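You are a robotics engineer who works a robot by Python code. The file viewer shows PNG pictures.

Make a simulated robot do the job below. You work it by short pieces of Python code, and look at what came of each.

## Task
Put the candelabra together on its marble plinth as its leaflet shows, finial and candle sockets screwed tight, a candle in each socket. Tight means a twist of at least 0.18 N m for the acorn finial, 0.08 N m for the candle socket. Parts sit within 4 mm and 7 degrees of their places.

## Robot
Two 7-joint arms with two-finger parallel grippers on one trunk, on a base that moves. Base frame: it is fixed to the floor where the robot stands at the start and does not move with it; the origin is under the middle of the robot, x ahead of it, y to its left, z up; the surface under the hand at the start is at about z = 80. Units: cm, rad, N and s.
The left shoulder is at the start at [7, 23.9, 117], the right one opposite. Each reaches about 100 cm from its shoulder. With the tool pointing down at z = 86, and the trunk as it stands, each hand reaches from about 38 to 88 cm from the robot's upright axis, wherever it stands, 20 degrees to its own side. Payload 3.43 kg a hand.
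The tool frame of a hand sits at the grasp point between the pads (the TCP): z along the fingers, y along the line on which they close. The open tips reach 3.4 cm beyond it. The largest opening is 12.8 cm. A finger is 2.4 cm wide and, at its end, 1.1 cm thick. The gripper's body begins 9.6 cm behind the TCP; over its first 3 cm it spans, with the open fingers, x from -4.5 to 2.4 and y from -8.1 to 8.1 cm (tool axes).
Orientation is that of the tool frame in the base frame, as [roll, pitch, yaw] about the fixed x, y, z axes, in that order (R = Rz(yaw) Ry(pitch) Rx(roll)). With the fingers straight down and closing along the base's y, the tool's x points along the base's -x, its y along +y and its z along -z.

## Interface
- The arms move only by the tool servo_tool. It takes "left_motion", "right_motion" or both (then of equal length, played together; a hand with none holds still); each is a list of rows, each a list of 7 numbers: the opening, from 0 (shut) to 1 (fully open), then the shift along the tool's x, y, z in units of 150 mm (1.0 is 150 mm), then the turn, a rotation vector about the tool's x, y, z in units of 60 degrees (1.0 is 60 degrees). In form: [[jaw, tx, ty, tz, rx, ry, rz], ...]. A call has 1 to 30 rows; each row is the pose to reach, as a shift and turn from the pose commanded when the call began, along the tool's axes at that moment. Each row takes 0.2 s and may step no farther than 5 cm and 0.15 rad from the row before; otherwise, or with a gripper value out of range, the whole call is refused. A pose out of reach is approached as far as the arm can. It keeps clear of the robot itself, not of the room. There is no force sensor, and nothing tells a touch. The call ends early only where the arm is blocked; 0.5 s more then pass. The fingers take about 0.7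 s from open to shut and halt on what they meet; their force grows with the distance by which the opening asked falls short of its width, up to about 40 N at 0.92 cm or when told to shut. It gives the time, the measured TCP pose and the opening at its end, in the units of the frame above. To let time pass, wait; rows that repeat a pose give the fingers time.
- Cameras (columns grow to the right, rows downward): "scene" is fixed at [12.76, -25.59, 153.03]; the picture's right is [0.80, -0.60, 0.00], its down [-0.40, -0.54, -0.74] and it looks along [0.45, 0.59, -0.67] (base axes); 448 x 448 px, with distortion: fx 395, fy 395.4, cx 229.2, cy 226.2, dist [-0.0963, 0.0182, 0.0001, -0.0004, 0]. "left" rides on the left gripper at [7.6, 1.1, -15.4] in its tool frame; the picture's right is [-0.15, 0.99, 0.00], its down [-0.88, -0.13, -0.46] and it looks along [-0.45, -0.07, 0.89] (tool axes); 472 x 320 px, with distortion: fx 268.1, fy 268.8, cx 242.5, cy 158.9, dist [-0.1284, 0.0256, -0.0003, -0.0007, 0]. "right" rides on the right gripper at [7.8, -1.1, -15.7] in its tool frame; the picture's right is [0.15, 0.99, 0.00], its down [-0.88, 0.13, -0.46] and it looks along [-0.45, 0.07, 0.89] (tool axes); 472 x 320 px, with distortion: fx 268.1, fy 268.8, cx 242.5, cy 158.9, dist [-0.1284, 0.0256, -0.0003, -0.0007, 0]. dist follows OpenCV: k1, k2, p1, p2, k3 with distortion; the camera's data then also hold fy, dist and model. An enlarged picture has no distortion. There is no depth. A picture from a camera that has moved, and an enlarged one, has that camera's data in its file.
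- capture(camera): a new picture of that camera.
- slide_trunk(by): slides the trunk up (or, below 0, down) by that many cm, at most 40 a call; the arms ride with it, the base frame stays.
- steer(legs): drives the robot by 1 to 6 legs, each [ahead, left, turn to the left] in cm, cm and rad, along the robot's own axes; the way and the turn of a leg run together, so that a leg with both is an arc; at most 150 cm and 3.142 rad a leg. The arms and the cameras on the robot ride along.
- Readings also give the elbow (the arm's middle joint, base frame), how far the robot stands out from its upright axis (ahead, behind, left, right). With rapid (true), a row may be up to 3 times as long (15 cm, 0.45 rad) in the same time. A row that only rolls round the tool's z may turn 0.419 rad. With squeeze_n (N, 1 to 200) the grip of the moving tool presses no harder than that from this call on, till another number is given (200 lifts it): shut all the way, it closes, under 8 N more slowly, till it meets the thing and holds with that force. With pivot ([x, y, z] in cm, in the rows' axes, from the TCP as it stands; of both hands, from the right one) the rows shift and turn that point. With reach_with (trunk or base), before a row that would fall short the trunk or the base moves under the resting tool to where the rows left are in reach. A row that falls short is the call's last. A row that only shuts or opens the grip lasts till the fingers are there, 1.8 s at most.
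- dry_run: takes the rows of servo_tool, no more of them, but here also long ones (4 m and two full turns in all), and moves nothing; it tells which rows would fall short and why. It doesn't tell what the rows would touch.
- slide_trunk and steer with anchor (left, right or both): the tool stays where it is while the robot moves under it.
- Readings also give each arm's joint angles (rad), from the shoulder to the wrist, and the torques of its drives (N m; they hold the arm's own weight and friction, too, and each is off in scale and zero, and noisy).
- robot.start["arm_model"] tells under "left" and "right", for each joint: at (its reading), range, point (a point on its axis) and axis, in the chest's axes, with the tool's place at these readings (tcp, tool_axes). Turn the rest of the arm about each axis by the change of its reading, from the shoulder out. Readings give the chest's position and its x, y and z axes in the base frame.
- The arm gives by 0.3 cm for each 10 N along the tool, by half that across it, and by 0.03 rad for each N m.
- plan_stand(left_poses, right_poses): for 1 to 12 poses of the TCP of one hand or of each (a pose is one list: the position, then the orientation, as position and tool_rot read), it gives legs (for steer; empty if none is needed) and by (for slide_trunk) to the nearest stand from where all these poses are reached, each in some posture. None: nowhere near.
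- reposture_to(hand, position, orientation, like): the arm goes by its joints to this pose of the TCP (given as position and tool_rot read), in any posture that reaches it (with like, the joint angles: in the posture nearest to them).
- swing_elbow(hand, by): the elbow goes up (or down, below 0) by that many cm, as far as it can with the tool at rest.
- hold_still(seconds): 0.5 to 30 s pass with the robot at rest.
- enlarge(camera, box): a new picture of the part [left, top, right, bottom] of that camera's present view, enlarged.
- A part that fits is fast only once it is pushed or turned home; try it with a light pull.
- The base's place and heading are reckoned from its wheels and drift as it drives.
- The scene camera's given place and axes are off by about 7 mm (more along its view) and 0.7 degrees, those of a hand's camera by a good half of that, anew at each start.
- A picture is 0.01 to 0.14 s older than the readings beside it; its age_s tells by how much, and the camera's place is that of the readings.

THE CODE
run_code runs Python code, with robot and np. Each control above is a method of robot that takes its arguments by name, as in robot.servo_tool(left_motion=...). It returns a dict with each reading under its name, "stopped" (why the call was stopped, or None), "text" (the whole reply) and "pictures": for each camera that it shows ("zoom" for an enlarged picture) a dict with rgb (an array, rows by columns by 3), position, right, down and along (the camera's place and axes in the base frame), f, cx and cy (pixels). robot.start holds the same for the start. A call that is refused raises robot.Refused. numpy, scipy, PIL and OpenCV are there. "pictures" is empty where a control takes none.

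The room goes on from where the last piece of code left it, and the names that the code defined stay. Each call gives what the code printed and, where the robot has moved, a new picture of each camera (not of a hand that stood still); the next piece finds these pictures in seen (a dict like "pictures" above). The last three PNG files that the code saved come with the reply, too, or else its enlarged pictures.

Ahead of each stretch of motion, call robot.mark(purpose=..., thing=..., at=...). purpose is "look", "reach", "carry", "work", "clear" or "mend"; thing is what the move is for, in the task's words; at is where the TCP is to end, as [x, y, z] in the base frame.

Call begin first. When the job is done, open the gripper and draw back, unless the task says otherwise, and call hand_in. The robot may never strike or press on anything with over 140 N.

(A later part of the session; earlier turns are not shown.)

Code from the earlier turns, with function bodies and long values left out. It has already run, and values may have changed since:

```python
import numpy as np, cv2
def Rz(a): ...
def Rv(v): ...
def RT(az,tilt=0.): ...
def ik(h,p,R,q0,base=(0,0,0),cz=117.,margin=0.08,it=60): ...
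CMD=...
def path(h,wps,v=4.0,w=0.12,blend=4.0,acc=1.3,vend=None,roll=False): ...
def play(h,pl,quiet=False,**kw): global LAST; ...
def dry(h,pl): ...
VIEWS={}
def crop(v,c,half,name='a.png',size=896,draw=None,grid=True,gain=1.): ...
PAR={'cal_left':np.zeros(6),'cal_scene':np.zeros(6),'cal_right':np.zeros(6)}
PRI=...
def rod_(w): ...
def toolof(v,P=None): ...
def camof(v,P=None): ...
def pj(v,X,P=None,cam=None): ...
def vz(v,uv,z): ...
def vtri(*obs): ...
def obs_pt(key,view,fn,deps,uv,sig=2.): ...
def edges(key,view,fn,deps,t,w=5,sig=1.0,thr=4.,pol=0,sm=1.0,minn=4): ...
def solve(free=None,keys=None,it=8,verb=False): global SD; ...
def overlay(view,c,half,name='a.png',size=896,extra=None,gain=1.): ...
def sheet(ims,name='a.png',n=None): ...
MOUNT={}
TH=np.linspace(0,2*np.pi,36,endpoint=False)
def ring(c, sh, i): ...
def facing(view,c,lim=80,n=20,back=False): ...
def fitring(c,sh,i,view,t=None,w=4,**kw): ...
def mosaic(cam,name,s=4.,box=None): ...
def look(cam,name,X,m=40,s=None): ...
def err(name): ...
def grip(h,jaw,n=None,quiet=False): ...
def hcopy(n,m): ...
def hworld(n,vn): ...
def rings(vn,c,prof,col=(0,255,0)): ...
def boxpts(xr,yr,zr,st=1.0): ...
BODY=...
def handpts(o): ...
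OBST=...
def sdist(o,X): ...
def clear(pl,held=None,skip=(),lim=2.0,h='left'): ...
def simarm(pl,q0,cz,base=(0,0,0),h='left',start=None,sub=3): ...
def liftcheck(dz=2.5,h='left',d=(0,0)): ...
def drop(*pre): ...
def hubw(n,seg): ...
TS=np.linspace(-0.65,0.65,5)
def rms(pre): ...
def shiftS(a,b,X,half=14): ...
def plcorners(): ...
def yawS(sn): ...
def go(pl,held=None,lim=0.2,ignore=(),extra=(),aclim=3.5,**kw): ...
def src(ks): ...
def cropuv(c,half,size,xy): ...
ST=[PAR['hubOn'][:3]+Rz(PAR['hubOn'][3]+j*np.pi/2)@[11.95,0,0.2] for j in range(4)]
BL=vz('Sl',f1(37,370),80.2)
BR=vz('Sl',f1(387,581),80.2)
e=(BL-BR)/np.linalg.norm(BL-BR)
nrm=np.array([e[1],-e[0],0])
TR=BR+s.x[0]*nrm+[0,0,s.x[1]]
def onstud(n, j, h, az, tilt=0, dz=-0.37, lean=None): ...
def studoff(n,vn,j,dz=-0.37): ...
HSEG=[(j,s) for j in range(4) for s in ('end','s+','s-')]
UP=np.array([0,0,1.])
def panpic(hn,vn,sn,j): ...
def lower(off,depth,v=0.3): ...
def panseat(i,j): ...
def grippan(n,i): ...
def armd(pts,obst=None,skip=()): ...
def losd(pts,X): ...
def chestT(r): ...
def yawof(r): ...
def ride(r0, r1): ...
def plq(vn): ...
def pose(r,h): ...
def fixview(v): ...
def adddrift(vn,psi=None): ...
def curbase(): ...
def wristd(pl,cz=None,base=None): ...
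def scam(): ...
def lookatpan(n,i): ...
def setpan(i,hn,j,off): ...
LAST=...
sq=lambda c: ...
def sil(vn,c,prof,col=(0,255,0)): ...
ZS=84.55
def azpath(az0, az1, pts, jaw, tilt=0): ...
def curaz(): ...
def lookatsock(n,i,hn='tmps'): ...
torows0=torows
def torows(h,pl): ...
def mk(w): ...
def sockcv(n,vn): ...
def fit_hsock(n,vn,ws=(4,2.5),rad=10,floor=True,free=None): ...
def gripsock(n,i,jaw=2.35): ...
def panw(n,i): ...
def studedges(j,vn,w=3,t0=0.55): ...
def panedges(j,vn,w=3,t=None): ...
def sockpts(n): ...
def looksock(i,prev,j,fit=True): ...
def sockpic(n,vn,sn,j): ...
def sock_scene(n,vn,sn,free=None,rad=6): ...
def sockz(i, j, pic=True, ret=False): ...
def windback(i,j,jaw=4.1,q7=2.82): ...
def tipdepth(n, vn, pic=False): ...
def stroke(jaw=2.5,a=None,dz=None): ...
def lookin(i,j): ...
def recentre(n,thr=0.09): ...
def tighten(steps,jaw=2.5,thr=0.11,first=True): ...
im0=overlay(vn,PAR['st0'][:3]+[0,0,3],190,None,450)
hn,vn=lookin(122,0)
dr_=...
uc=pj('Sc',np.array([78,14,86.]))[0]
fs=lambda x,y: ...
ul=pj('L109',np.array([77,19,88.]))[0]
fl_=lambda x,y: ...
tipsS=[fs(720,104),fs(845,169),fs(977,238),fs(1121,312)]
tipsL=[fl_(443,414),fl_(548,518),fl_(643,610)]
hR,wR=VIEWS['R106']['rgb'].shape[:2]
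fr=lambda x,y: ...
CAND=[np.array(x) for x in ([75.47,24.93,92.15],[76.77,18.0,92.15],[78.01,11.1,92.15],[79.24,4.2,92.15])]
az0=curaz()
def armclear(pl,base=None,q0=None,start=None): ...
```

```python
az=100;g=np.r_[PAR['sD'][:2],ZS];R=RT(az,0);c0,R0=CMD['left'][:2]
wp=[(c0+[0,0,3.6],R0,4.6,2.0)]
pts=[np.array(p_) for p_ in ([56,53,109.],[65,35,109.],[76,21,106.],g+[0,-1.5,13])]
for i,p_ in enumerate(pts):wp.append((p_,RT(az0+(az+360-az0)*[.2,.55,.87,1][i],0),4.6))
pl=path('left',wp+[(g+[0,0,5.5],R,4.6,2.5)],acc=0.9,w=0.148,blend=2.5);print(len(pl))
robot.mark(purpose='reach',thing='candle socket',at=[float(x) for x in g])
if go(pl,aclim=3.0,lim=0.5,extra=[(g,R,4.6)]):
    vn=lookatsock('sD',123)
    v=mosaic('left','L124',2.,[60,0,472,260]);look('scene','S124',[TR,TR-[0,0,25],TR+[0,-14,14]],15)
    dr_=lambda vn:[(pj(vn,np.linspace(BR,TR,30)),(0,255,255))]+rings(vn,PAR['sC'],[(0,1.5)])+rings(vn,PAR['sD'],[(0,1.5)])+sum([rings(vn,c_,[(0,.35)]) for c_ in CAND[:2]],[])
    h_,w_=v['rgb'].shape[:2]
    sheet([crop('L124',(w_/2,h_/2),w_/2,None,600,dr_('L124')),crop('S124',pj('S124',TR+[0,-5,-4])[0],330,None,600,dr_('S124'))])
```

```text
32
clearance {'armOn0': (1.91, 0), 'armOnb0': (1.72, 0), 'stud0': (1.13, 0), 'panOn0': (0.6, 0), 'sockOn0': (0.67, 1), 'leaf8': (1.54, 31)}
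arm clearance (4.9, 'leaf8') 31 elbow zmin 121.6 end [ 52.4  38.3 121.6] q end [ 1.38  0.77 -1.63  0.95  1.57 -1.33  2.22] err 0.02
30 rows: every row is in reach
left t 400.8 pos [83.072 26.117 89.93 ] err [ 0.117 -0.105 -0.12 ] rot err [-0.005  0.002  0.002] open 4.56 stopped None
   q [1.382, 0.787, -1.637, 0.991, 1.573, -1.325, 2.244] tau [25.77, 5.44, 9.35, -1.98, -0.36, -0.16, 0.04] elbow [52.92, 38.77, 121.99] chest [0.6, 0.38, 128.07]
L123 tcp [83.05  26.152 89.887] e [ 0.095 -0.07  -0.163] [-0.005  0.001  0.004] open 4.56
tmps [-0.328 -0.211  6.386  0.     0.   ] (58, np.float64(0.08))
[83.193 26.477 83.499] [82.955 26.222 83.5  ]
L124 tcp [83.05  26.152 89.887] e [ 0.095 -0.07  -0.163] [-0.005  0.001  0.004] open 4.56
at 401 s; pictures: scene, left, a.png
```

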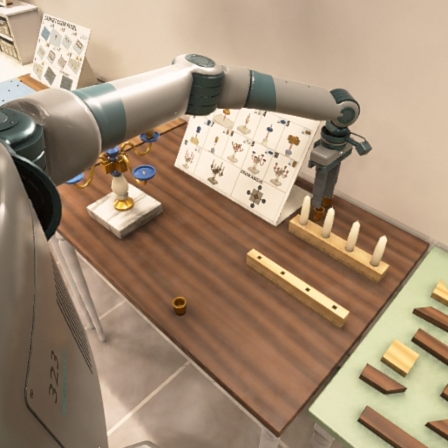

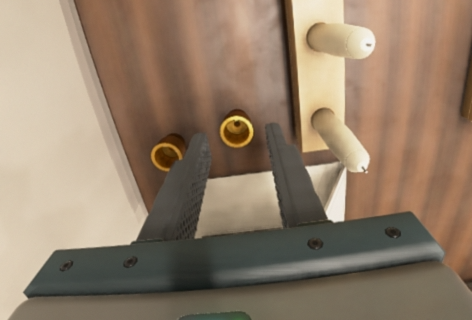

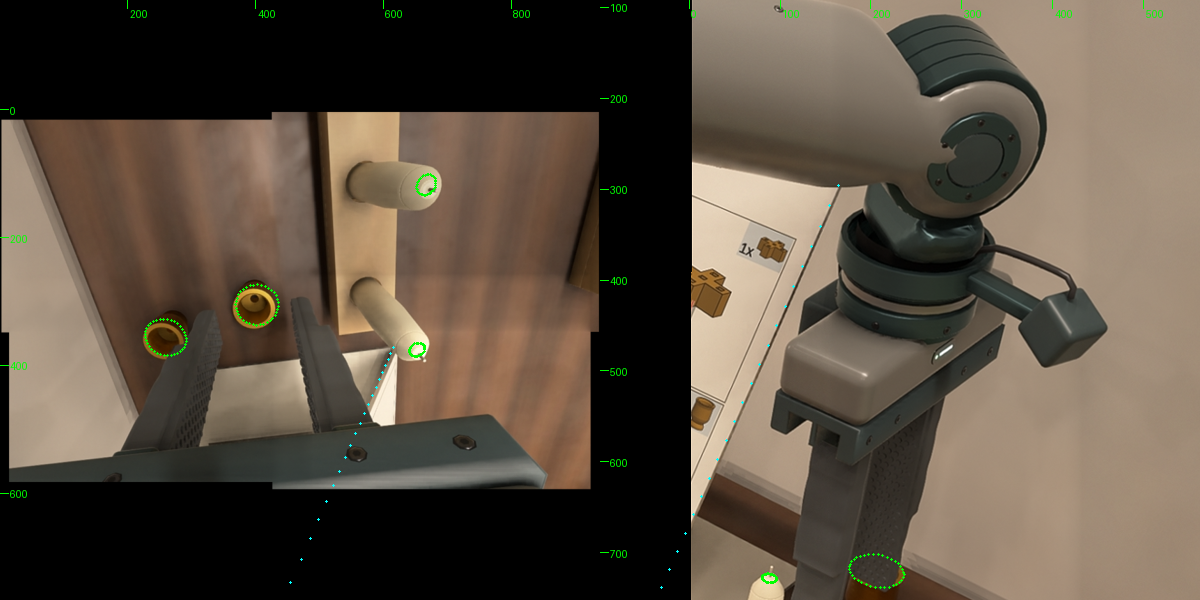

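```python
dS=hworld('tmps','L123')[0]-PAR['sD'];print(dS)
look('left','L125',[PAR['sC']+d_ for d_ in ([2,2,0],[-2,-2,0],[2,-2,0],[-2,2,0])],15)
PAR['sCh']=PAR['sC']+dS;PRI['sCh']=(PAR['sCh'].copy(),np.array([.3,.3,.02]));tt=TH[pj('L125',ring('sCh','sockS',0)(PAR,TH,None))[:,0]<pj('L125',PAR['sCh'])[0][0]+30]
for w_ in (6,3):fitring('sCh','sockS',0,'L125',tt,w=w_);fitring('sCh','sockS',1,'L125',tt,w=w_);solve(['sCh'])
print(PAR['sCh'],PAR['sCh']-PAR['sC'],rms('sCh'))
gD=hworld('tmps','L123')[0];g=np.r_[gD[:2],ZS+0.15]-0.5*np.r_[err('L123')[0][:2],0];PAR['sD']=gD;OBST['sD']=('c',gD[0],gD[1],1.55,80,83.5)
pl=path('left',[(g+[0,0,3],R,4.6,2.),(g,R,4.6,1.0)],acc=0.6,blend=1)
if go(pl,aclim=1.5,lim=0.5):
    vn=lookatsock('sD',126)
    if np.abs(PAR['tmps'][:2]).max()<0.3:
        hn,vn=gripsock('sD',127);overlay(vn,PAR['sD']-[0,0,1],130,'a.png',500)
```

```text
[ 0.238  0.256 -0.001]
L125 tcp [83.05  26.152 89.887] e [ 0.095 -0.07  -0.163] [-0.005  0.001  0.004] open 4.56
[89.837 29.243 83.498] [ 0.216  0.289 -0.002] (45, np.float64(0.1))
clearance {'leaf8': (1.29, 6), 'leaf6': (1.3, 6), 'leaf7': (1.3, 6), 'sD': (0.72, 6), 'leaf5': (1.81, 3), 'sC': (1.32, 6), 'leaf4': (1.82, 6), 'table': (1.15, 6), 'wick0': (1.42, 6), 'rackC': (1.87, 6)}
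arm clearance (1.8, 'leaf8') 6 elbow zmin 118.8 end [ 52.6  36.6 118.8] q end [ 1.3   0.72 -1.64  0.85  1.58 -1.25  2.17] err 0.01
7 rows: every row is in reach
left t 402.5 pos [83.336 26.63  84.61 ] err [ 0.19   0.118 -0.09 ] rot err [-0.005  0.002  0.002] open 4.56 stopped None
   q [1.293, 0.742, -1.616, 0.885, 1.566, -1.257, 2.185] tau [26.24, 6.8, 8.44, -1.96, -0.37, -0.22, 0.1] elbow [52.85, 36.95, 118.85] chest [0.6, 0.37, 128.07]
L126 tcp [83.223 26.61  84.582] e [ 0.077  0.097 -0.118] [-0.007  0.001  0.004] open 4.56
tmps [ 0.163  0.073  1.078 -0.     0.   ] (58, np.float64(0.15))
[83.179 26.429 83.505] [83.193 26.477 83.499]
left t 403.0 pos [83.316 26.6   84.57 ] err [ 0.171  0.087 -0.13 ] rot err [-0.005  0.002  0.002] open 2.76 stopped None
   q [1.293, 0.74, -1.616, 0.883, 1.566, -1.257, 2.185] tau [26.78, 6.58, 8.23, -2.22, -0.31, -0.33, 0.08] elbow [52.77, 36.84, 118.86] chest [0.6, 0.36, 128.07]
L127 tcp [83.206 26.583 84.544] e [ 0.061  0.07  -0.156] [-0.006  0.001  0.004] open 2.76
hs127 [ 0.178 -0.002  1.019 -0.007 -0.   ] (89, np.float64(0.18))
at 403 s; pictures: scene, left, a.png
```

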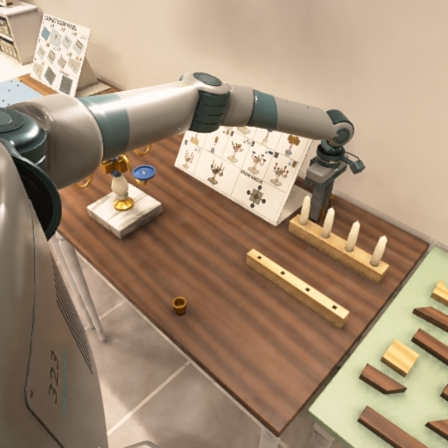

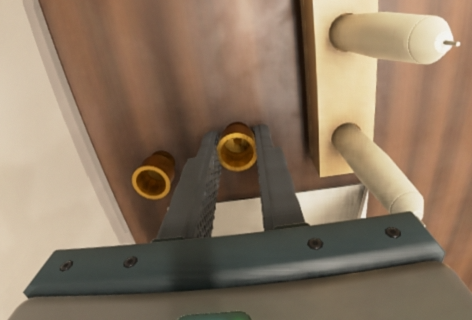

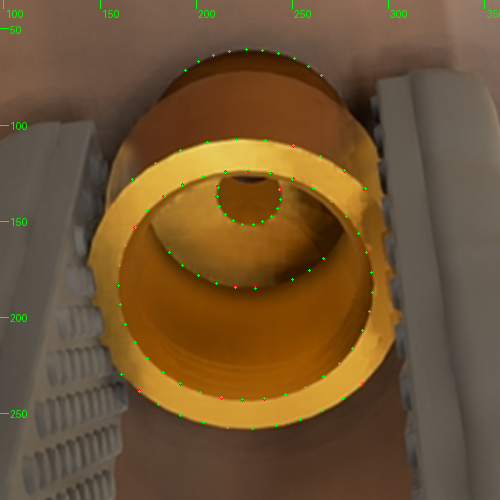

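```python
j=1;p_,R_=onstud(hn,j,1.45+0.55,105,dz=-3.47,lean=UP);c0,R0=CMD['left'][:2];print(p_)
pl=path('left',[(c0+[0,-0.1,3],R0,None,1.5),(c0+[0,-1.5,14],R0,None,3.5),(np.array([74,23,107.]),R0,None),(np.array([56,46,114.5]),R_,None),(p_+[3,-3,8],R_,None,4),(p_+[0,0,2.2],R_,None,2.),(p_,R_,None,0.8)],acc=0.9,w=0.14,blend=3);print(len(pl),wristd(pl))
robot.mark(purpose='carry',thing='candle socket',at=[float(x) for x in p_-[0,0,1.5]])
if go(pl,sockpts(hn),ignore=('table',),aclim=1.5):
    hn,vn,sn=looksock(128,hn,j);studoff(hn,vn,j,-3.47);print(sock_scene(hn,vn,sn));off=studoff(hn,vn,j,-3.47);sockpic(hn,vn,sn,j)
```

```text
[ 37.645  71.412 105.36 ]
32 (np.float64(49.7), np.float64(72.0))
clearance {'table': (0.28, 0), 'leaf4': (1.82, 0), 'leaf5': (1.82, 0), 'leaf6': (1.33, 0), 'leaf7': (1.3, 0), 'leaf8': (1.3, 0), 'wick0': (1.64, 0), 'stud1': (0.47, 31), 'panOn1': (0.77, 31), 'armOnb1': (1.87, 31)}
arm clearance (2.0, 'leaf8') 0 elbow zmin 118.9 end [  5.4  63.  123.2] q end [ 1.81  2.14 -1.61  1.7   1.46 -1.76  1.68] err 0.02
30 rows: every row is in reach
left t 410.5 pos [ 37.602  71.695 105.26 ] err [-0.043  0.282 -0.1  ] rot err [-0.002  0.    -0.   ] open 2.32 stopped None
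   q [1.494, 2.149, -1.525, 1.705, 1.614, -1.548, 1.677] tau [-4.18, 4.54, 11.07, -2.29, -0.34, -0.21, 0.05] elbow [5.52, 63.17, 129.7] chest [0.3, 0.44, 127.88]
L128 tcp [ 37.609  71.654 105.188] e [-0.036  0.242 -0.173] [-0.004  0.001 -0.   ] open 2.32
hs128 [0.09  0.009 0.919 0.001 0.   ] (48, np.float64(1.79))
[ 1. 10.]
bottom - tip [-0.037  0.145  0.43 ] axis [ 0.002 -0.003] stud [-0.002  0.   ] n [ 0.041 -0.186 -0.048 -0.001 -0.     0.   ]
(array([ 5., -3.]), (34, np.float64(1.21)))
bottom - tip [-0.037  0.13   0.493] axis [ 0.002 -0.003] stud [-0.002  0.   ] n [ 0.04  -0.2    0.015 -0.001 -0.     0.   ]
at 410 s; pictures: scene, left, a.png
```

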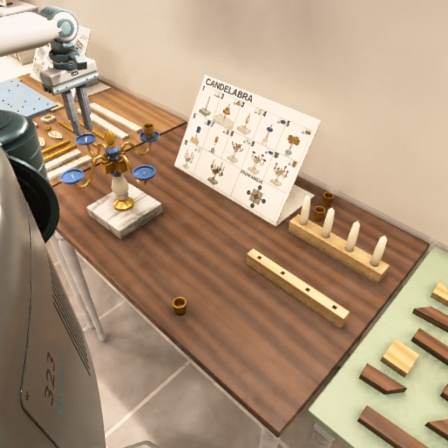

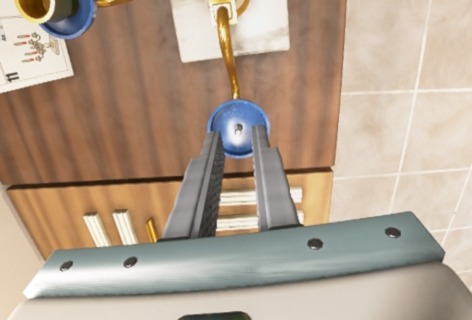

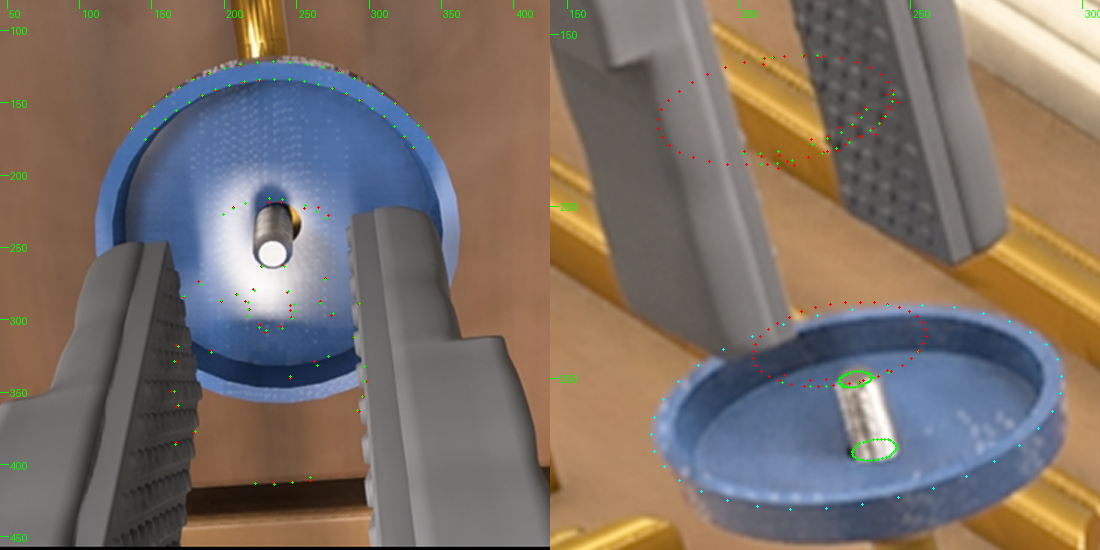

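```python
look('scene','S129',[PAR['sC'],PAR['sD'],PAR['sD']-[0,0,4]]+CAND,15)
sheet([crop(s_,pj(s_,(PAR['sC']+PAR['sD'])/2-[0,0,0])[0]+[-10,0],130,None,550,rings(s_,PAR['sC'],[(0,1.5)])+rings(s_,PAR['sD']-dS,[(0,1.5)]),gain=1.3) for s_ in ('Sc','S129')])
print(np.round(np.array(torows('left',pl[:3])),3), [round(x[2],3) for x in pl], CMD['left'][2])
print([shiftS('Sc','S129',X) for X in CAND])
```

```text
[[ 0.184  3.678 -2.156  1.345  0.001  0.     0.083]
 [ 0.184  3.68  -2.155  1.259  0.001  0.     0.083]
 [ 0.184  3.687 -2.154  1.159  0.001  0.     0.083]] [np.float64(2.35), np.float64(2.35), np.float64(2.35), np.float64(2.35), np.float64(2.35), np.float64(2.35), np.float64(2.35), np.float64(2.35), np.float64(2.35), np.float64(2.35), np.float64(2.35), np.float64(2.35), np.float64(2.35), np.float64(2.35), np.float64(2.35), np.float64(2.35), np.float64(2.35), np.float64(2.35), np.float64(2.35), np.float64(2.35), np.float64(2.35), np.float64(2.35), np.float64(2.35), np.float64(2.35), np.float64(2.35), np.float64(2.35), np.float64(2.35), np.float64(2.35), np.float64(2.35), np.float64(2.35), np.float64(2.35), np.float64(2.35)] 2.35
[array([ 0.13, -0.08], dtype=float32), array([0.06, 0.16], dtype=float32), array([0.16, 0.18], dtype=float32), array([0.23, 0.12], dtype=float32)]
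at 410 s; pictures: a.png
```

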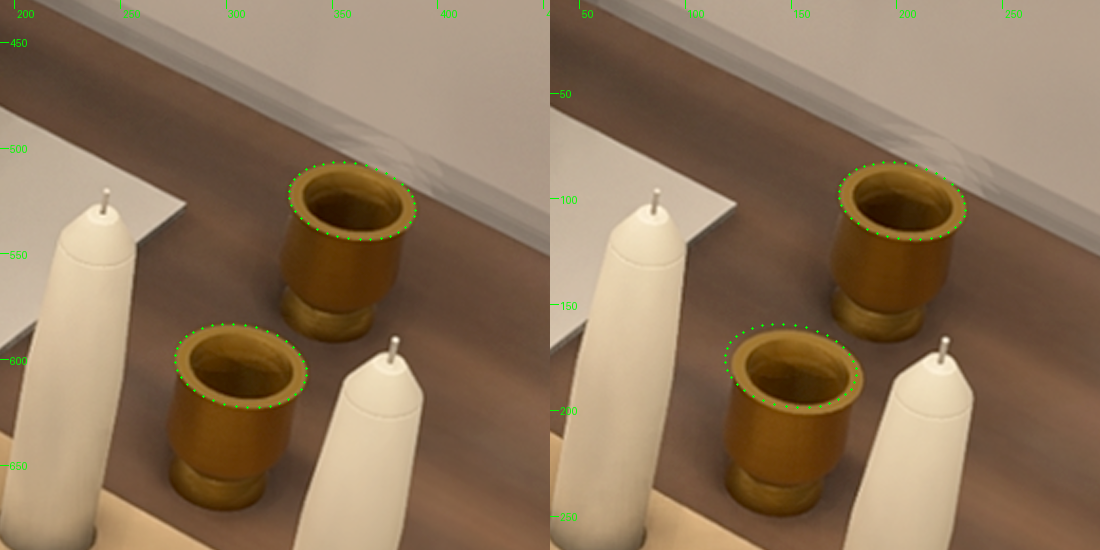

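```python
drop('sD.');PAR['sD']=PAR['sD']-dS+[0,-0.2,0];PAR['sD'][2]=83.5;PRI['sD']=(PAR['sD'].copy(),np.array([.5,.5,.005]))
for w in (4,2):
    fitring('sD','sockS',0,'S129',facing('S129',PAR['sD'],100,20,True),w=w);fitring('sD','sockS',1,'S129',facing('S129',PAR['sD'],80,16),w=w);solve(['sD'])
print(PAR['sD']);PAR['sD']=PAR['sD']+[0.225,0.21,0];OBST['sD']=('c',PAR['sD'][0],PAR['sD'][1],1.55,80,83.5)
PAR['sC0']=PAR['sC'].copy();PAR['sC']=PAR['sCh'].copy();OBST['sC']=('c',PAR['sC'][0],PAR['sC'][1],1.55,80,83.5)
R=RT(100,0);g=np.r_[PAR['sD'][:2]-[0.08,0.05],ZS+0.12];c0,R0=CMD['left'][:2]
pl=path('left',[(c0+[1,-1,5],R0,3.5,3.0),(np.array([54,48,113.]),R,4.6),(np.array([74,23,106.]),R,4.6),(g+[0,-1.5,13],R,4.6,4),(g+[0,0,4.5],R,4.6,2.6),(g,R,4.6,1.3)],v=4.6,acc=1.0,w=0.14,blend=3);print(len(pl))
robot.mark(purpose='mend',thing='candle socket',at=[float(x) for x in g])
if go(pl,aclim=1.5,lim=0.5):
    vn=lookatsock('sD',130)
    if np.abs(PAR['tmps'][:2]).max()<0.3:
        hn,vn=gripsock('sD',131,0.);print(liftcheck(2.5))
        look('left','L132',[pose(LAST,'left')[0]+d_ for d_ in ([2,2,0],[-2,-2,0],[2,-2,0],[-2,2,0],[0,0,-4.5])],20);hcopy('hs132',hn);hn,vn='hs132','L132';fit_hsock(hn,vn)
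        overlay(vn,hworld(hn,vn)[0]-[0,0,1],130,'a.png',500)
```

```text
[82.923 25.997 83.5  ]
28
clearance {'stud1': (1.8, 0), 'finOn': (0.94, 5), 'leaf8': (1.63, 27), 'leaf7': (1.63, 25), 'sD': (0.67, 25), 'leaf6': (1.64, 27), 'table': (1.12, 27), 'rackC': (1.73, 27), 'sC': (1.71, 27), 'wick0': (1.46, 27)}
arm clearance (2.2, 'leaf8') 27 elbow zmin 116.0 end [ 51.7  36.3 116. ] q end [ 1.19  0.7  -1.36  0.84  1.38 -1.36  2.15] err 0.02
28 rows: every row is in reach
left t 416.4 pos [83.231 26.159 84.58 ] err [ 0.163  0.002 -0.09 ] rot err [-0.     0.007  0.   ] open 4.63 stopped None
   q [1.197, 0.73, -1.367, 0.89, 1.389, -1.363, 2.183] tau [25.84, 7.41, 8.37, -0.62, -0.33, -0.18, 0.04] elbow [51.97, 36.74, 115.99] chest [0.67, 0.22, 127.92]
L130 tcp [83.18  26.18  84.491] e [ 0.111  0.023 -0.179] [-0.     0.007  0.001] open 4.63
tmps [-0.072 -0.02   1.068 -0.001 -0.   ] (58, np.float64(0.13))
[83.18  26.254 83.423] [83.148 26.207 83.5  ]
left t 417.0 pos [83.252 26.119 84.53 ] err [ 0.184 -0.038 -0.14 ] rot err [-0.     0.007  0.   ] open 2.69 stopped None
   q [1.197, 0.73, -1.367, 0.89, 1.389, -1.363, 2.185] tau [26.37, 7.71, 8.29, -0.35, -0.3, -0.27, 0.07] elbow [51.97, 36.74, 115.99] chest [0.66, 0.22, 127.92]
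L131 tcp [83.209 26.111 84.499] e [ 0.141 -0.046 -0.171] [-0.001  0.007  0.002] open 2.69
hs131 [-0.102  0.001  1.035 -0.004  0.003] (88, np.float64(0.19))
lift: opening 2.69 -> 2.69 [83.21, 25.31, 87.07]
True
L132 tcp [83.133 26.248 87.03 ] e [ 0.064  0.091 -0.14 ] [-0.002  0.007  0.001] open 2.69
hs132 [-0.102  0.002  1.036 -0.003  0.004] (90, np.float64(0.2))
at 418 s; pictures: scene, left, a.png
```

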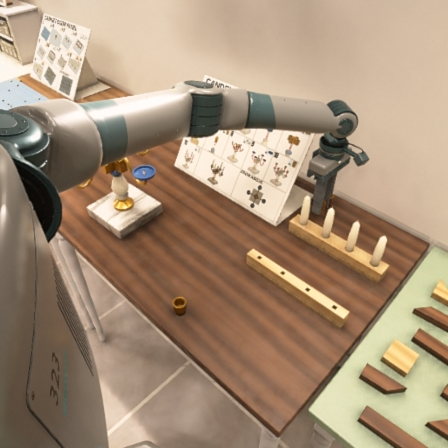

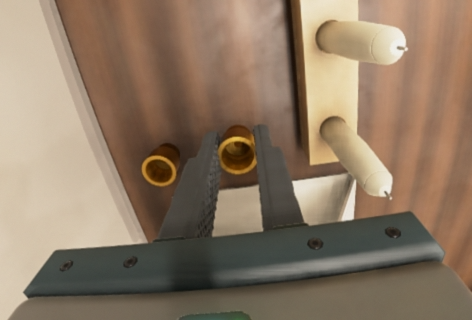

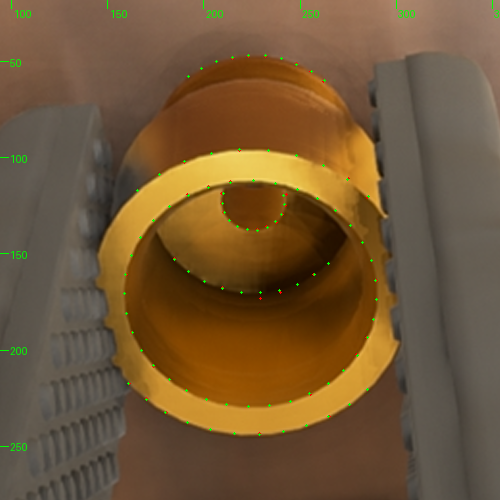

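```python
j=1;p_,R_=onstud(hn,j,1.45+0.55,105,dz=-3.47,lean=UP);c0,R0=CMD['left'][:2];print(p_)
pl=path('left',[(c0+[0,-1.5,11.5],R0,None,3.5),(np.array([74,23,107.]),R0,None),(np.array([56,46,115.5]),R_,None),(p_+[3,-3,9.5],R_,None,4),(p_+[0,0,2.5],R_,None,2.),(p_,R_,None,0.8)],acc=0.9,w=0.14,blend=3);print(len(pl),wristd(pl))
robot.mark(purpose='carry',thing='candle socket',at=[float(x) for x in p_-[0,0,1.5]])
if go(pl,sockpts(hn),ignore=('table',),aclim=1.5):
    hn,vn,sn=looksock(133,hn,j);studoff(hn,vn,j,-3.47);print(sock_scene(hn,vn,sn));off=studoff(hn,vn,j,-3.47);sockpic(hn,vn,sn,j)
```

```text
[ 37.723  71.141 105.377]
32 (np.float64(49.9), np.float64(71.2))
clearance {'leaf7': (1.66, 0), 'leaf8': (1.65, 0), 'stud1': (0.47, 31), 'panOn1': (0.77, 31), 'armOnb1': (1.87, 31)}
arm clearance (3.4, 'leaf8') 0 elbow zmin 117.4 end [  4.9  63.1 128.3] q end [ 1.56  2.14 -1.55  1.71  1.57 -1.59  1.69] err 0.02
30 rows: every row is in reach
left t 425.5 pos [ 37.976  71.369 105.21 ] err [ 0.252  0.228 -0.167] rot err [-0.005  0.003 -0.001] open 0.0 stopped None
   q [1.443, 2.143, -1.51, 1.714, 1.634, -1.522, 1.691] tau [-4.05, 6.03, 10.79, -2.34, -0.36, -0.18, 0.05] elbow [5.51, 63.31, 130.72] chest [0.26, 0.47, 127.78]
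L133 tcp [ 37.948  71.332 105.243] e [ 0.225  0.191 -0.134] [-0.005  0.003  0.   ] open 0.0
hs133 [-0.091  0.135  0.925  0.018  0.004] (14, np.float64(0.89))
[0. 9.]
bottom - tip [0.096 0.017 0.482] axis [ 0.005 -0.015] stud [-0.002  0.   ] n [ 0.016 -0.175 -0.047 -0.001 -0.     0.   ]
(array([ 4., -2.]), (11, np.float64(1.46)))
bottom - tip [0.099 0.006 0.524] axis [ 0.005 -0.015] stud [-0.002  0.   ] n [ 0.019 -0.186 -0.005 -0.001  0.     0.   ]
at 426 s; pictures: scene, left, a.png
```

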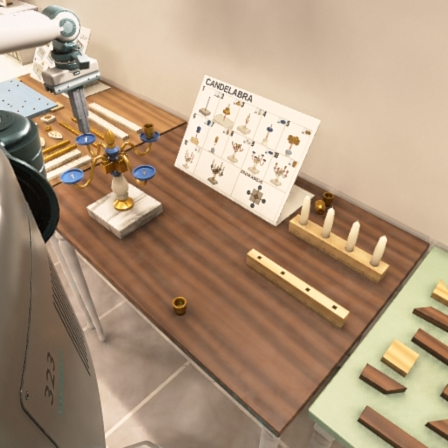

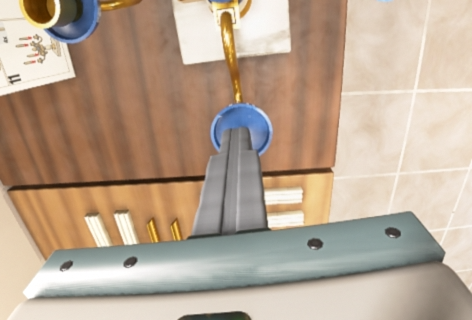

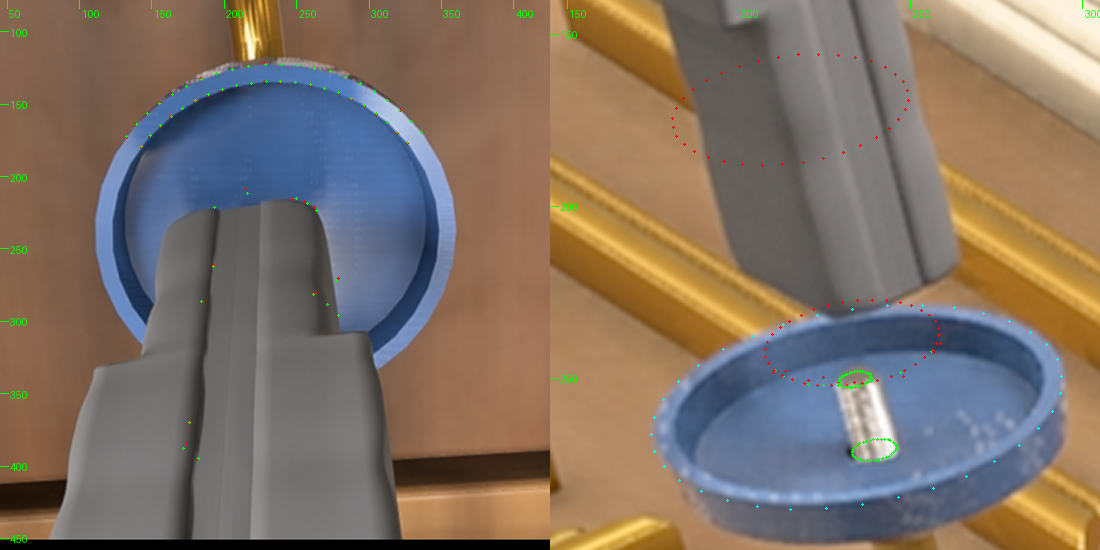

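```python
import dis
def brief(f):
    print(' '.join(('%s'%i.argrepr if i.argrepr else i.opname.lower()) for i in dis.get_instructions(f) if i.opname not in ('PUSH_NULL','RESUME','CACHE','PRECALL')))
brief(play);brief(torows0);brief(dry)
print(np.round(np.array([np.r_[p,j_] for p,R,j_ in pl[:14]]),2))
look('scene','S134',[PAR['sC'],PAR['sD'],PAR['sD']-[0,0,4],PAR['sD']+[8,-12,-4],BR,TR]+CAND,15)
crop('S134',pj('S134',(PAR['sC']+PAR['sD'])/2-[0,0,0])[0]+[-10,0],150,'a.png',800,rings('S134',PAR['sC0'],[(0,1.5)])+[(pj('S134',np.linspace(BR,TR,40)),(0,255,255))],gain=1.4)
print([shiftS('Sc','S134',X) for X in CAND+[BR,TR]])
```

```text
range + NULL 0 len + NULL pl call 30 call get_iter to L3 i pl, i i 30 + binary_slice ch robot servo_tool () build_map h '_motion' + torows + NULL h, ch call build_map dict_merge kw dict_merge call_function_ex r, r LAST np array + NULL|self ch -1 binary_subscr 0 binary_subscr call ch -1 binary_subscr 1 binary_subscr ch -1 binary_subscr 2 binary_subscr build_list CMD h store_subscr r 'stopped' binary_subscr to_bool to L2 to L1 print + NULL 'STOPPED' r 'text' binary_subscr call pop_top pop_top to L4 end_for pop_top quiet to_bool to L5 show + NULL r h call pop_top r return_value
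pl get_iter p R j swap build_list swap get_iter to L2 unpack_sequence p, R j rowof + NULL CMD h binary_subscr 0 binary_subscr CMD h binary_subscr 1 binary_subscr p, R j call list_append to L1 end_for pop_top swap j R p return_value swap pop_top swap j R p reraise
len + NULL pl call 30 bool(>) to L3 np linspace + NULL|self 0 len + NULL pl call 1 - 30 call get_iter i swap build_list swap get_iter to L2 i, pl int + NULL round + NULL i call call binary_subscr list_append to L1 end_for pop_top pl i robot dry_run () build_map h '_motion' + torows + NULL h, pl call build_map dict_merge call_function_ex r print + NULL len + NULL pl call 'rows:' r 'text' binary_subscr call pop_top r return_value swap pop_top swap i reraise
[[ 83.07  26.1   87.6    0.  ]
 [ 83.07  25.93  88.88   0.  ]
 [ 83.07  25.65  91.02   0.  ]
 [ 83.07  25.26  94.02   0.  ]
 [ 82.89  24.82  97.33   0.  ]
 [ 81.34  24.35 100.22   0.  ]
 [ 78.51  23.82 102.86   0.  ]
 [ 75.66  23.34 105.47   0.  ]
 [ 73.04  24.39 107.4    0.  ]
 [ 70.7   27.21 108.56   0.  ]
 [ 68.38  30.18 109.65   0.  ]
 [ 66.07  33.14 110.75   0.  ]
 [ 63.75  36.1  111.84   0.  ]
 [ 61.43  39.06 112.94   0.  ]]
[array([ 0.01, -0.22], dtype=float32), array([-0.02,  0.04], dtype=float32), array([0.15, 0.32], dtype=float32), array([0.16, 0.22], dtype=float32), array([ 0.12, -0.06], dtype=float32), array([-0.01,  0.11], dtype=float32)]
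at 426 s; pictures: a.png
```

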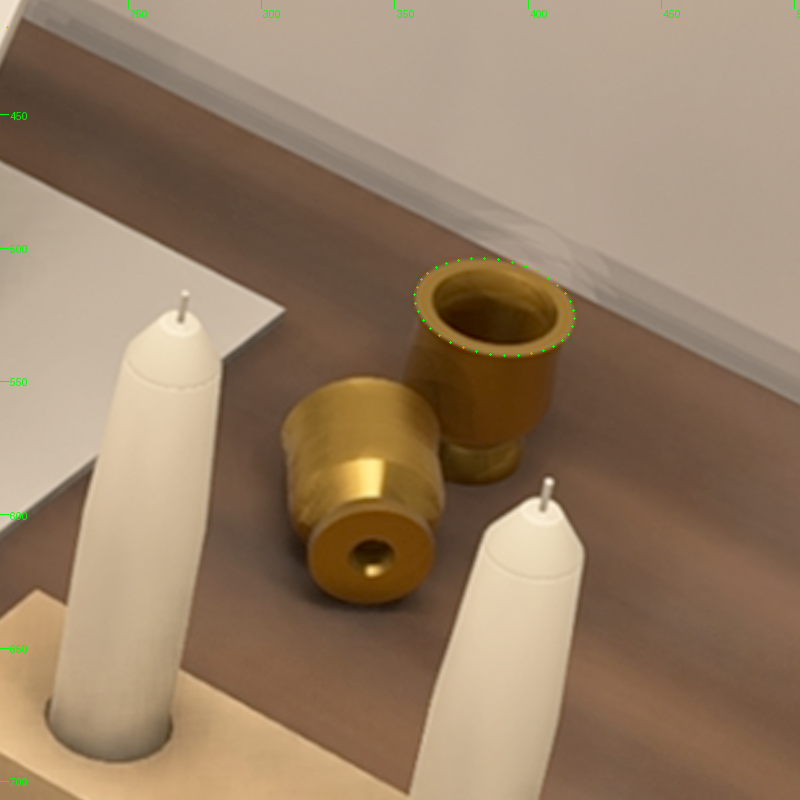

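```python
def lyF(P,n):
    a=P[n][3];return Rz(a)@rod_([0,np.pi/2-P[n][4],0])   # z = foot -> lip
def lyring(n,z,r_):return lambda P,t,v:P[n][:3]+np.stack([r_*np.cos(t),r_*np.sin(t),0*t+z],1)@lyF(P,n).T
uc=pj('S134',(PAR['sC']+PAR['sD'])/2)[0]+[-10,0];f3=lambda x,y:cropuv(uc,150,800,(x,y))
ft=vz('S134',f3(372,556),81.45);print(ft)
PAR['sL']=np.r_[ft+3.47*np.array([np.cos(.62),np.sin(.62),0.022]),0.62,0.022];PRI['sL']=(PAR['sL'].copy(),np.array([.5,.5,.02,.3,.01]))
obs_pt('sL_c','S134',lambda P,v:lyring('sL',-3.47,0.)(P,np.zeros(1),v)[0],['sL'],f3(372,556),0.5)
obs_pt('sL_top','S134',lambda P,v:lyring('sL',0,1.495)(P,np.array([np.pi]),v)[0],['sL'],f3(368,378),4.)
solve(['sL']);print(PAR['sL'])
for w_ in (4,2.5):
    edges('sL_f','S134',lyring('sL',-3.47,1.12),['sL'],TH,w=w_,thr=2);edges('sL_l','S134',lyring('sL',0,1.495),['sL'],np.pi+np.radians(np.linspace(-75,60,18)),w=w_,thr=2);drop('sL_top','sL_c');solve(['sL'])
print(PAR['sL'],np.degrees(PAR['sL'][3]),rms('sL'))
overlay('S134',PAR['sL'][:3],80,'a.png',600,[(pj('S134',lyring('sL',-1.8,1.455)(PAR,TH,None)),(0,255,255))],gain=1.4)
tab=lambda X:np.array([(X-BR)@nrm,(X-BR)@e,X[2]])
print(tab(PAR['sL'][:3]),tab(PAR['sC0']))
```

```text
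[84.391 26.655 81.45 ]
[86.766 29.188 81.526  0.818  0.022]
[86.654 29.197 81.526  0.826  0.008] 47.352072208855404 (54, np.float64(0.37))
[14.962 -4.328 81.526] [17.845 -5.069 83.5  ]
at 426 s; pictures: a.png
```

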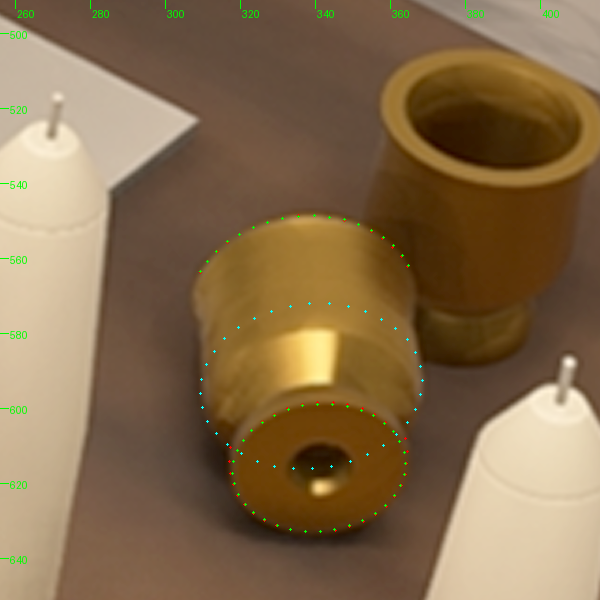

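```python
def cyl(r_,z0,z1,n=20):
    t=np.linspace(0,2*np.pi,n,endpoint=False);return np.vstack([np.stack([r_*np.cos(t),r_*np.sin(t),0*t+z],1) for z in np.linspace(z0,z1,max(2,int(abs(z1-z0))+1))])
mp,mR=MOUNT['left'];print(mp,mR)
CAMB=boxpts((-1.8,1.8),(-1.8,1.8),(-3.4,0.4),0.9)@mR.T+mp
BODY0=BODY.copy()
BODY2=np.vstack([boxpts((-2.4,2.4),(-6.5,6.5),(-14.6,-9.6),0.8),boxpts((-4.5,-2.4),(-4.5,4.5),(-14.6,-9.6),0.8),cyl(4.0,-20,-14.6),CAMB,boxpts((4,8),(0,2),(-20.5,-16.5),1)])
tp,tR=toolof(VIEWS['L124'])
def edg(xr,yr,zr):
    X=boxpts(xr,yr,zr,0.5);m=sum((np.isclose(X[:,i],r_[0])|np.isclose(X[:,i],r_[1])).astype(int) for i,r_ in enumerate((xr,yr,zr)));return X[m>=2]
E=[(edg((-2.4,2.4),(-6.5,6.5),(-14.6,-9.6)),(0,255,0)),(edg((-4.5,-2.4),(-4.5,4.5),(-14.6,-9.6)),(255,255,0)),(np.vstack([cyl(4,-20,-20,40),cyl(4,-14.6,-14.6,40)]),(0,255,255)),(edg((-1.8,1.8),(-1.8,1.8),(-3.4,0.4))@mR.T+mp,(255,0,0))]
wc=tp-23.6*tR[:,2];d=wc-camof('S124')[0];d/=np.linalg.norm(d);e1=np.cross(d,UP);e1/=np.linalg.norm(e1);e2=np.cross(d,e1)
crop('S124',pj('S124',tp-16*tR[:,2])[0],260,'a.png',850,[(pj('S124',X@tR.T+tp),c_) for X,c_ in E]+[(pj('S124',wc+5*(np.cos(TH)[:,None]*e1+np.sin(TH)[:,None]*e2)),(255,0,255))])
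```

```text
[  7.66    1.135 -15.345] [[-0.148 -0.88  -0.452]
 [ 0.989 -0.132 -0.067]
 [-0.001 -0.457  0.89 ]]
at 426 s; pictures: a.png
```

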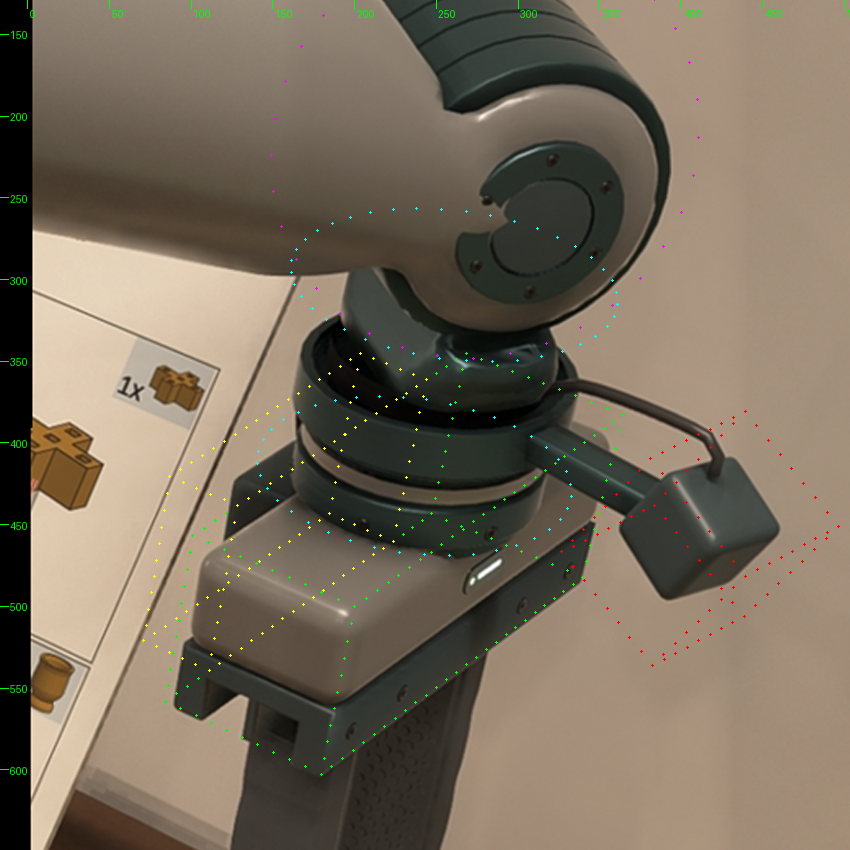

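```python
CAMB=boxpts((-1.4,1.4),(-1.4,1.4),(-2.7,0.3),0.7)@mR.T+mp
BODY=np.vstack([boxpts((-2.4,2.4),(-6.5,6.5),(-14.4,-9.6),0.6),boxpts((-4.6,-2.4),(-2.8,2.8),(-14.4,-9.6),0.6),cyl(3.8,-19.5,-14.4,30),CAMB,boxpts((4,8.5),(0,2),(-20.5,-16.5),0.8)])
sdist0=sdist
def sdist(o,X):
    if o[0]=='r':
        d=abs((X-o[1])@o[2])-o[3];return np.linalg.norm(np.maximum(d,0),axis=1)+np.minimum(d.max(1),0)
    return sdist0(o,X)
for i in range(9):OBST.pop('leaf%d'%i,None)
up_=(TR-BR)/np.linalg.norm(TR-BR);nn=np.cross(e,up_)
if nn@nrm<0:nn=-nn
OBST['leaf']=('r',(BL+TR)/2+0.2*nn+[0.15,0.15,0],np.stack([e,up_,nn],1),np.array([21.1,15.1,0.35]))
def armd(pts,obst=None,skip=()):
    X=np.vstack([np.linspace(pts[1],pts[3],14),np.linspace(pts[3],pts[5],24)]);rr=np.r_[np.full(14,7.),np.interp(np.linspace(0,1,24),[0,.25,.6,.95,1],[7,5.6,4.5,4.3,5.])]
    return min((round(float((sdist(o,X)-rr).min()),1),n) for n,o in (obst or OBST).items() if n not in skip and n!='table')
dH=np.array([0.22,0.25,0]);OBST.pop('sD')
Fl=lyF(PAR,'sL');OBST['sL']=('r',PAR['sL'][:3]+dH-1.2*Fl[:,2],Fl,np.array([1.5,1.5,1.2]))
def stat(p,R,o,skip=(),q0=(1.3,0.72,-1.63,0.86,1.58,-1.25,1.5),cz=128):
    X=handpts(o)@R.T+p;d=sorted((round(float(sdist(ob,X).min()),2),n) for n,ob in OBST.items() if n not in skip)
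    q0=np.array(q0,float);x=R[:,0];q0[6]=(np.arctan2(-x[1],-x[0])+0.45+np.pi)%(2*np.pi)-np.pi
    q,e_,pts=ik('left',p,R,q0,curbase(),cz);return d[:4],armd(pts),round(e_,2),q.round(2)
for az in (25,35,45,55,65):
    for tilt in (10,15,20,25):
        R=RT(az,tilt);p=np.r_[PAR['sC'][:2],82.55]-2.1*R[:,2];s_=stat(p,R,3.9,skip=('sC','table'));print(az,tilt,s_[0][:3],s_[1],s_[2],s_[3][[3,6]])
```

```text
Traceback (most recent call last):
  File "code197", line 16, in <module>
    dH=np.array([0.22,0.25,0]);OBST.pop('sD')
                               ~~~~~~~~^^^^^^
KeyError: 'sD'
at 426 s; pictures: none, as the robot has not moved
```

```python
dH=np.array([0.22,0.25,0])
Fl=lyF(PAR,'sL');OBST['sL']=('r',PAR['sL'][:3]+dH-1.2*Fl[:,2],Fl,np.array([1.5,1.5,1.2]))
def stat(p,R,o,skip=(),q0=(1.3,0.72,-1.63,0.86,1.58,-1.25,1.5),cz=128):
    X=handpts(o)@R.T+p;d=sorted((round(float(sdist(ob,X).min()),2),n) for n,ob in OBST.items() if n not in skip)
    q0=np.array(q0,float);x=R[:,0];q0[6]=(np.arctan2(-x[1],-x[0])+0.45+np.pi)%(2*np.pi)-np.pi
    q,e_,pts=ik('left',p,R,q0,curbase(),cz);return d[:4],armd(pts),round(e_,2),q.round(2)
print(list(OBST))
for az in (20,30,40,50,60):
    for tilt in (8,14,20):
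        R=RT(az,tilt);p=np.r_[PAR['sC'][:2],82.55]-2.1*R[:,2];s_=stat(p,R,3.9,skip=('sC','table'));print(az,tilt,s_[0][:3],s_[1],s_[2],s_[3][[3,6]])
print('lying')
u=np.r_[np.cos(PAR['sL'][3]),np.sin(PAR['sL'][3]),0];azl=np.degrees(PAR['sL'][3])
for cam in (180,0):
  for tl in (-10,0,10):
    for lean in (0,6,11):
        R=Rv(u*np.radians(lean))@Rv(np.cross(UP,u)*np.radians(-tl))@RT(azl+cam,0);c=PAR['sL'][:3]+dH-1.0*u;p=c-2.5*R[:,2]
        s_=stat(p,R,3.8,skip=('sC','sL'));print(cam,tl,lean,'z',R[:,2].round(2),s_[0][:3],s_[1],s_[2],s_[3][[3,6]])
```

```text
['rod', 'plinth', 'footOn', 'table', 'sA', 'rackA', 'rackC', 'vaseOn', 'vaseTop', 'beadOn', 'hubOn', 'table2', 'knobOn', 'finOn', 'armOn0', 'armOnb0', 'stud0', 'armOn1', 'armOnb1', 'stud1', 'armOn3', 'armOnb3', 'stud3', 'armOn2', 'armOnb2', 'stud2', 'sC', 'leafFoot', 'wall', 'panOn2', 'panOn3', 'panOn1', 'panOn0', 'sockOn0', 'cand0', 'wick0', 'cand1', 'wick1', 'cand2', 'wick2', 'cand3', 'wick3', 'leaf', 'sL']
20 8 [(0.93, 'leaf'), (1.62, 'sL'), (1.82, 'leafFoot')] (0.7, 'leaf') 0.01 [0.42 0.53]
20 14 [(-0.2, 'leaf'), (1.53, 'sL'), (1.89, 'leafFoot')] (1.7, 'leaf') 0.0 [0.73 0.76]
20 20 [(-0.28, 'leaf'), (1.42, 'sL'), (1.9, 'leafFoot')] (3.1, 'leaf') 0.0 [0.91 0.95]
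30 8 [(0.42, 'leaf'), (1.23, 'sL'), (1.68, 'wall')] (1.3, 'leaf') 0.01 [0.37 0.69]
30 14 [(0.47, 'leaf'), (1.13, 'sL'), (1.81, 'leafFoot')] (2.6, 'leaf') 0.01 [0.69 0.94]
30 20 [(0.47, 'leaf'), (1.01, 'sL'), (1.89, 'leafFoot')] (4.1, 'leaf') 0.0 [0.87 1.13]
40 8 [(0.85, 'sL'), (1.06, 'leaf'), (1.45, 'wall')] (1.8, 'leaf') 0.02 [0.27 0.81]
40 14 [(0.78, 'sL'), (1.06, 'leaf'), (1.8, 'leafFoot')] (3.4, 'leaf') 0.01 [0.63 1.1 ]
40 20 [(0.64, 'sL'), (1.03, 'leaf'), (1.88, 'leafFoot')] (5.1, 'leaf') 0.0 [0.8  1.29]
50 8 [(0.45, 'sL'), (0.62, 'wall'), (1.38, 'leaf')] (2.3, 'leaf') 0.22 [0.17 0.94]
50 14 [(0.4, 'sL'), (1.32, 'leaf'), (1.58, 'wall')] (4.1, 'leaf') 0.01 [0.54 1.23]
50 20 [(0.31, 'sL'), (1.94, 'leafFoot'), (1.96, 'leaf')] (6.0, 'leaf') 0.01 [0.71 1.42]
60 8 [(-0.08, 'wall'), (0.01, 'sL'), (1.45, 'leaf')] (2.7, 'leaf') 0.54 [0.17 1.12]
60 14 [(-0.09, 'sL'), (0.72, 'wall'), (2.02, 'leaf')] (4.4, 'wall') 0.02 [0.4  1.32]
60 20 [(-0.13, 'sL'), (1.51, 'wall'), (2.08, 'leafFoot')] (6.0, 'wall') 0.01 [0.57 1.51]
lying
180 -10 0 z [-0.12 -0.13 -0.98] [(-3.11, 'wall'), (-0.34, 'leaf'), (0.28, 'table')] (-2.7, 'leaf') 1.88 [ 0.11 -2.49]
180 -10 6 z [-0.19 -0.06 -0.98] [(-4.23, 'wall'), (-0.03, 'table'), (0.79, 'leaf')] (-1.0, 'leaf') 3.34 [ 0.11 -2.4 ]
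180 -10 11 z [-0.26 -0.   -0.97] [(-4.87, 'wall'), (-0.27, 'table'), (1.65, 'leafFoot')] (0.6, 'leaf') 4.6 [ 0.11 -2.33]
180 0 0 z [ 0.  0. -1.] [(-0.54, 'wall'), (-0.31, 'leaf'), (0.48, 'table')] (-0.0, 'leaf') 0.01 [ 0.44 -2.16]
180 0 6 z [-0.08  0.07 -0.99] [(-1.78, 'wall'), (0.17, 'table'), (0.81, 'leaf')] (1.9, 'leaf') 0.75 [ 0.17 -2.27]
180 0 11 z [-0.14  0.13 -0.98] [(-2.79, 'wall'), (-0.08, 'table'), (1.67, 'leafFoot')] (3.4, 'leaf') 1.85 [ 0.11 -2.35]
180 10 0 z [ 0.12  0.13 -0.98] [(-0.15, 'leaf'), (0.28, 'table'), (1.53, 'leafFoot')] (3.5, 'leaf') 0.0 [ 0.81 -1.84]
180 10 6 z [ 0.04  0.2  -0.98] [(-0.03, 'table'), (0.95, 'wall'), (1.2, 'leaf')] (5.0, 'leaf') 0.01 [ 0.62 -1.93]
180 10 11 z [-0.02  0.26 -0.97] [(-0.27, 'table'), (-0.14, 'wall'), (1.74, 'leafFoot')] (4.7, 'wall') 0.02 [ 0.35 -2.07]
0 -10 0 z [-0.12 -0.13 -0.98] [(-0.34, 'leaf'), (0.28, 'table'), (0.91, 'wall')] (-2.8, 'leaf') 1.87 [0.11 0.66]
0 -10 6 z [-0.19 -0.06 -0.98] [(-0.11, 'wall'), (-0.03, 'table'), (0.79, 'leaf')] (-1.0, 'leaf') 3.33 [0.11 0.74]
0 -10 11 z [-0.26 -0.   -0.97] [(-0.91, 'wall'), (-0.27, 'table'), (1.65, 'leafFoot')] (0.5, 'leaf') 4.59 [0.11 0.81]
0 0 0 z [ 0.  0. -1.] [(-0.31, 'leaf'), (0.48, 'table'), (1.56, 'leafFoot')] (-0.0, 'leaf') 0.01 [0.44 0.98]
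0 0 6 z [-0.08  0.07 -0.99] [(0.17, 'table'), (0.81, 'leaf'), (1.58, 'leafFoot')] (1.9, 'leaf') 0.74 [0.17 0.87]
0 0 11 z [-0.14  0.13 -0.98] [(-0.08, 'table'), (1.31, 'wall'), (1.67, 'leafFoot')] (3.3, 'leaf') 1.85 [0.11 0.8 ]
0 10 0 z [ 0.12  0.13 -0.98] [(-0.15, 'leaf'), (0.28, 'table'), (1.53, 'leafFoot')] (3.5, 'leaf') 0.0 [0.81 1.31]
0 10 6 z [ 0.04  0.2  -0.98] [(-0.03, 'table'), (1.2, 'leaf'), (1.61, 'leafFoot')] (5.0, 'leaf') 0.01 [0.62 1.22]
0 10 11 z [-0.02  0.26 -0.97] [(-0.27, 'table'), (1.74, 'leafFoot'), (2.46, 'leaf')] (4.7, 'wall') 0.02 [0.35 1.07]
at 426 s; pictures: none, as the robot has not moved
```

```python
RC=RT(46,22);uC=np.array([np.cos(np.radians(46)),np.sin(np.radians(46)),0])
gC=np.r_[PAR['sC'][:2],82.65]+0.15*uC-2.05*RC[:,2];print(gC,stat(gC,RC,3.9,skip=('sC',)))
c0,R0=CMD['left'][:2];hovC=gC-5*RC[:,2]
pl=path('left',[(c0+[0,0,4],R0,1.5,3.0),(c0+[4,-5,10.5],R0,3.9),(np.array([56,45,114.]),RT(85,6),3.9),(np.array([76,22,104.]),RT(52,19),3.9),(gC-12*RC[:,2]+[0.5,-1.5,0],RC,3.9,3.5),(hovC,RC,3.9,2.)],v=4.6,acc=1.0,w=0.14,blend=3);print(len(pl),wristd(pl))
robot.mark(purpose='reach',thing='candle socket',at=[float(x) for x in gC])
if go(pl,aclim=2.5,lim=0.8,extra=[(gC,RC,3.9)]):
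    vn=lookatsock('sC',135)
    look('left','L136',[PAR['sC']+[2,2,0],PAR['sC']+[2,-2,0],PAR['sL'][:3]+[-4,-4,-1],PAR['sL'][:3]+[-3,3,2],PAR['sL'][:3]+[1,-5,-1]],25)
    crop('L136',pj('L136',(PAR['sC']+PAR['sL'][:3])/2-[1,1,1])[0],220,'a.png',700,rings('L136',hworld('tmps',vn)[0],[(0,1.495)])+[(pj('L136',lyring('sL',z,r_)(PAR,TH,None)+dH),(0,255,255)) for z,r_ in ((0,1.495),(-3.47,1.12))],gain=1.3)
```

```text
[89.407 28.799 84.551] ([(0.58, 'sL'), (0.8, 'table'), (1.73, 'leaf'), (1.91, 'leafFoot')], (6.2, 'leaf'), 0.01, array([ 1.32,  0.63, -1.78,  0.78,  1.27, -1.09,  1.42]))
27 (np.float64(48.1), np.float64(70.3))
clearance {'stud1': (1.82, 0), 'leaf': (1.91, 26)}
arm clearance (8.8, 'leaf') 26 elbow zmin 116.6 end [ 52.1  35.9 116.6] q end [ 1.22  0.7  -1.33  0.98  0.96 -1.36  1.43] err 0.01
28 rows: every row is in reach
left t 431.4 pos [88.045 27.577 88.86 ] err [-0.061  0.125 -0.327] rot err [0.001 0.002 0.001] open 3.93 stopped None
   q [1.206, 0.721, -1.332, 1.033, 0.955, -1.367, 1.456] tau [26.48, 7.06, 8.92, -0.85, -0.75, -0.18, 0.03] elbow [52.58, 36.25, 116.49] chest [0.56, 0.21, 128.12]
L135 tcp [88.059 27.543 88.781] e [-0.047  0.091 -0.405] [0.    0.003 0.001] open 3.93
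tmps [-0.302 -0.116  5.889 -0.001  0.001] (58, np.float64(0.08))
[89.855 29.254 83.431] [89.837 29.243 83.498]
L136 tcp [88.059 27.543 88.781] e [-0.047  0.091 -0.405] [0.    0.003 0.001] open 3.93
at 431 s; pictures: scene, left, a.png
```

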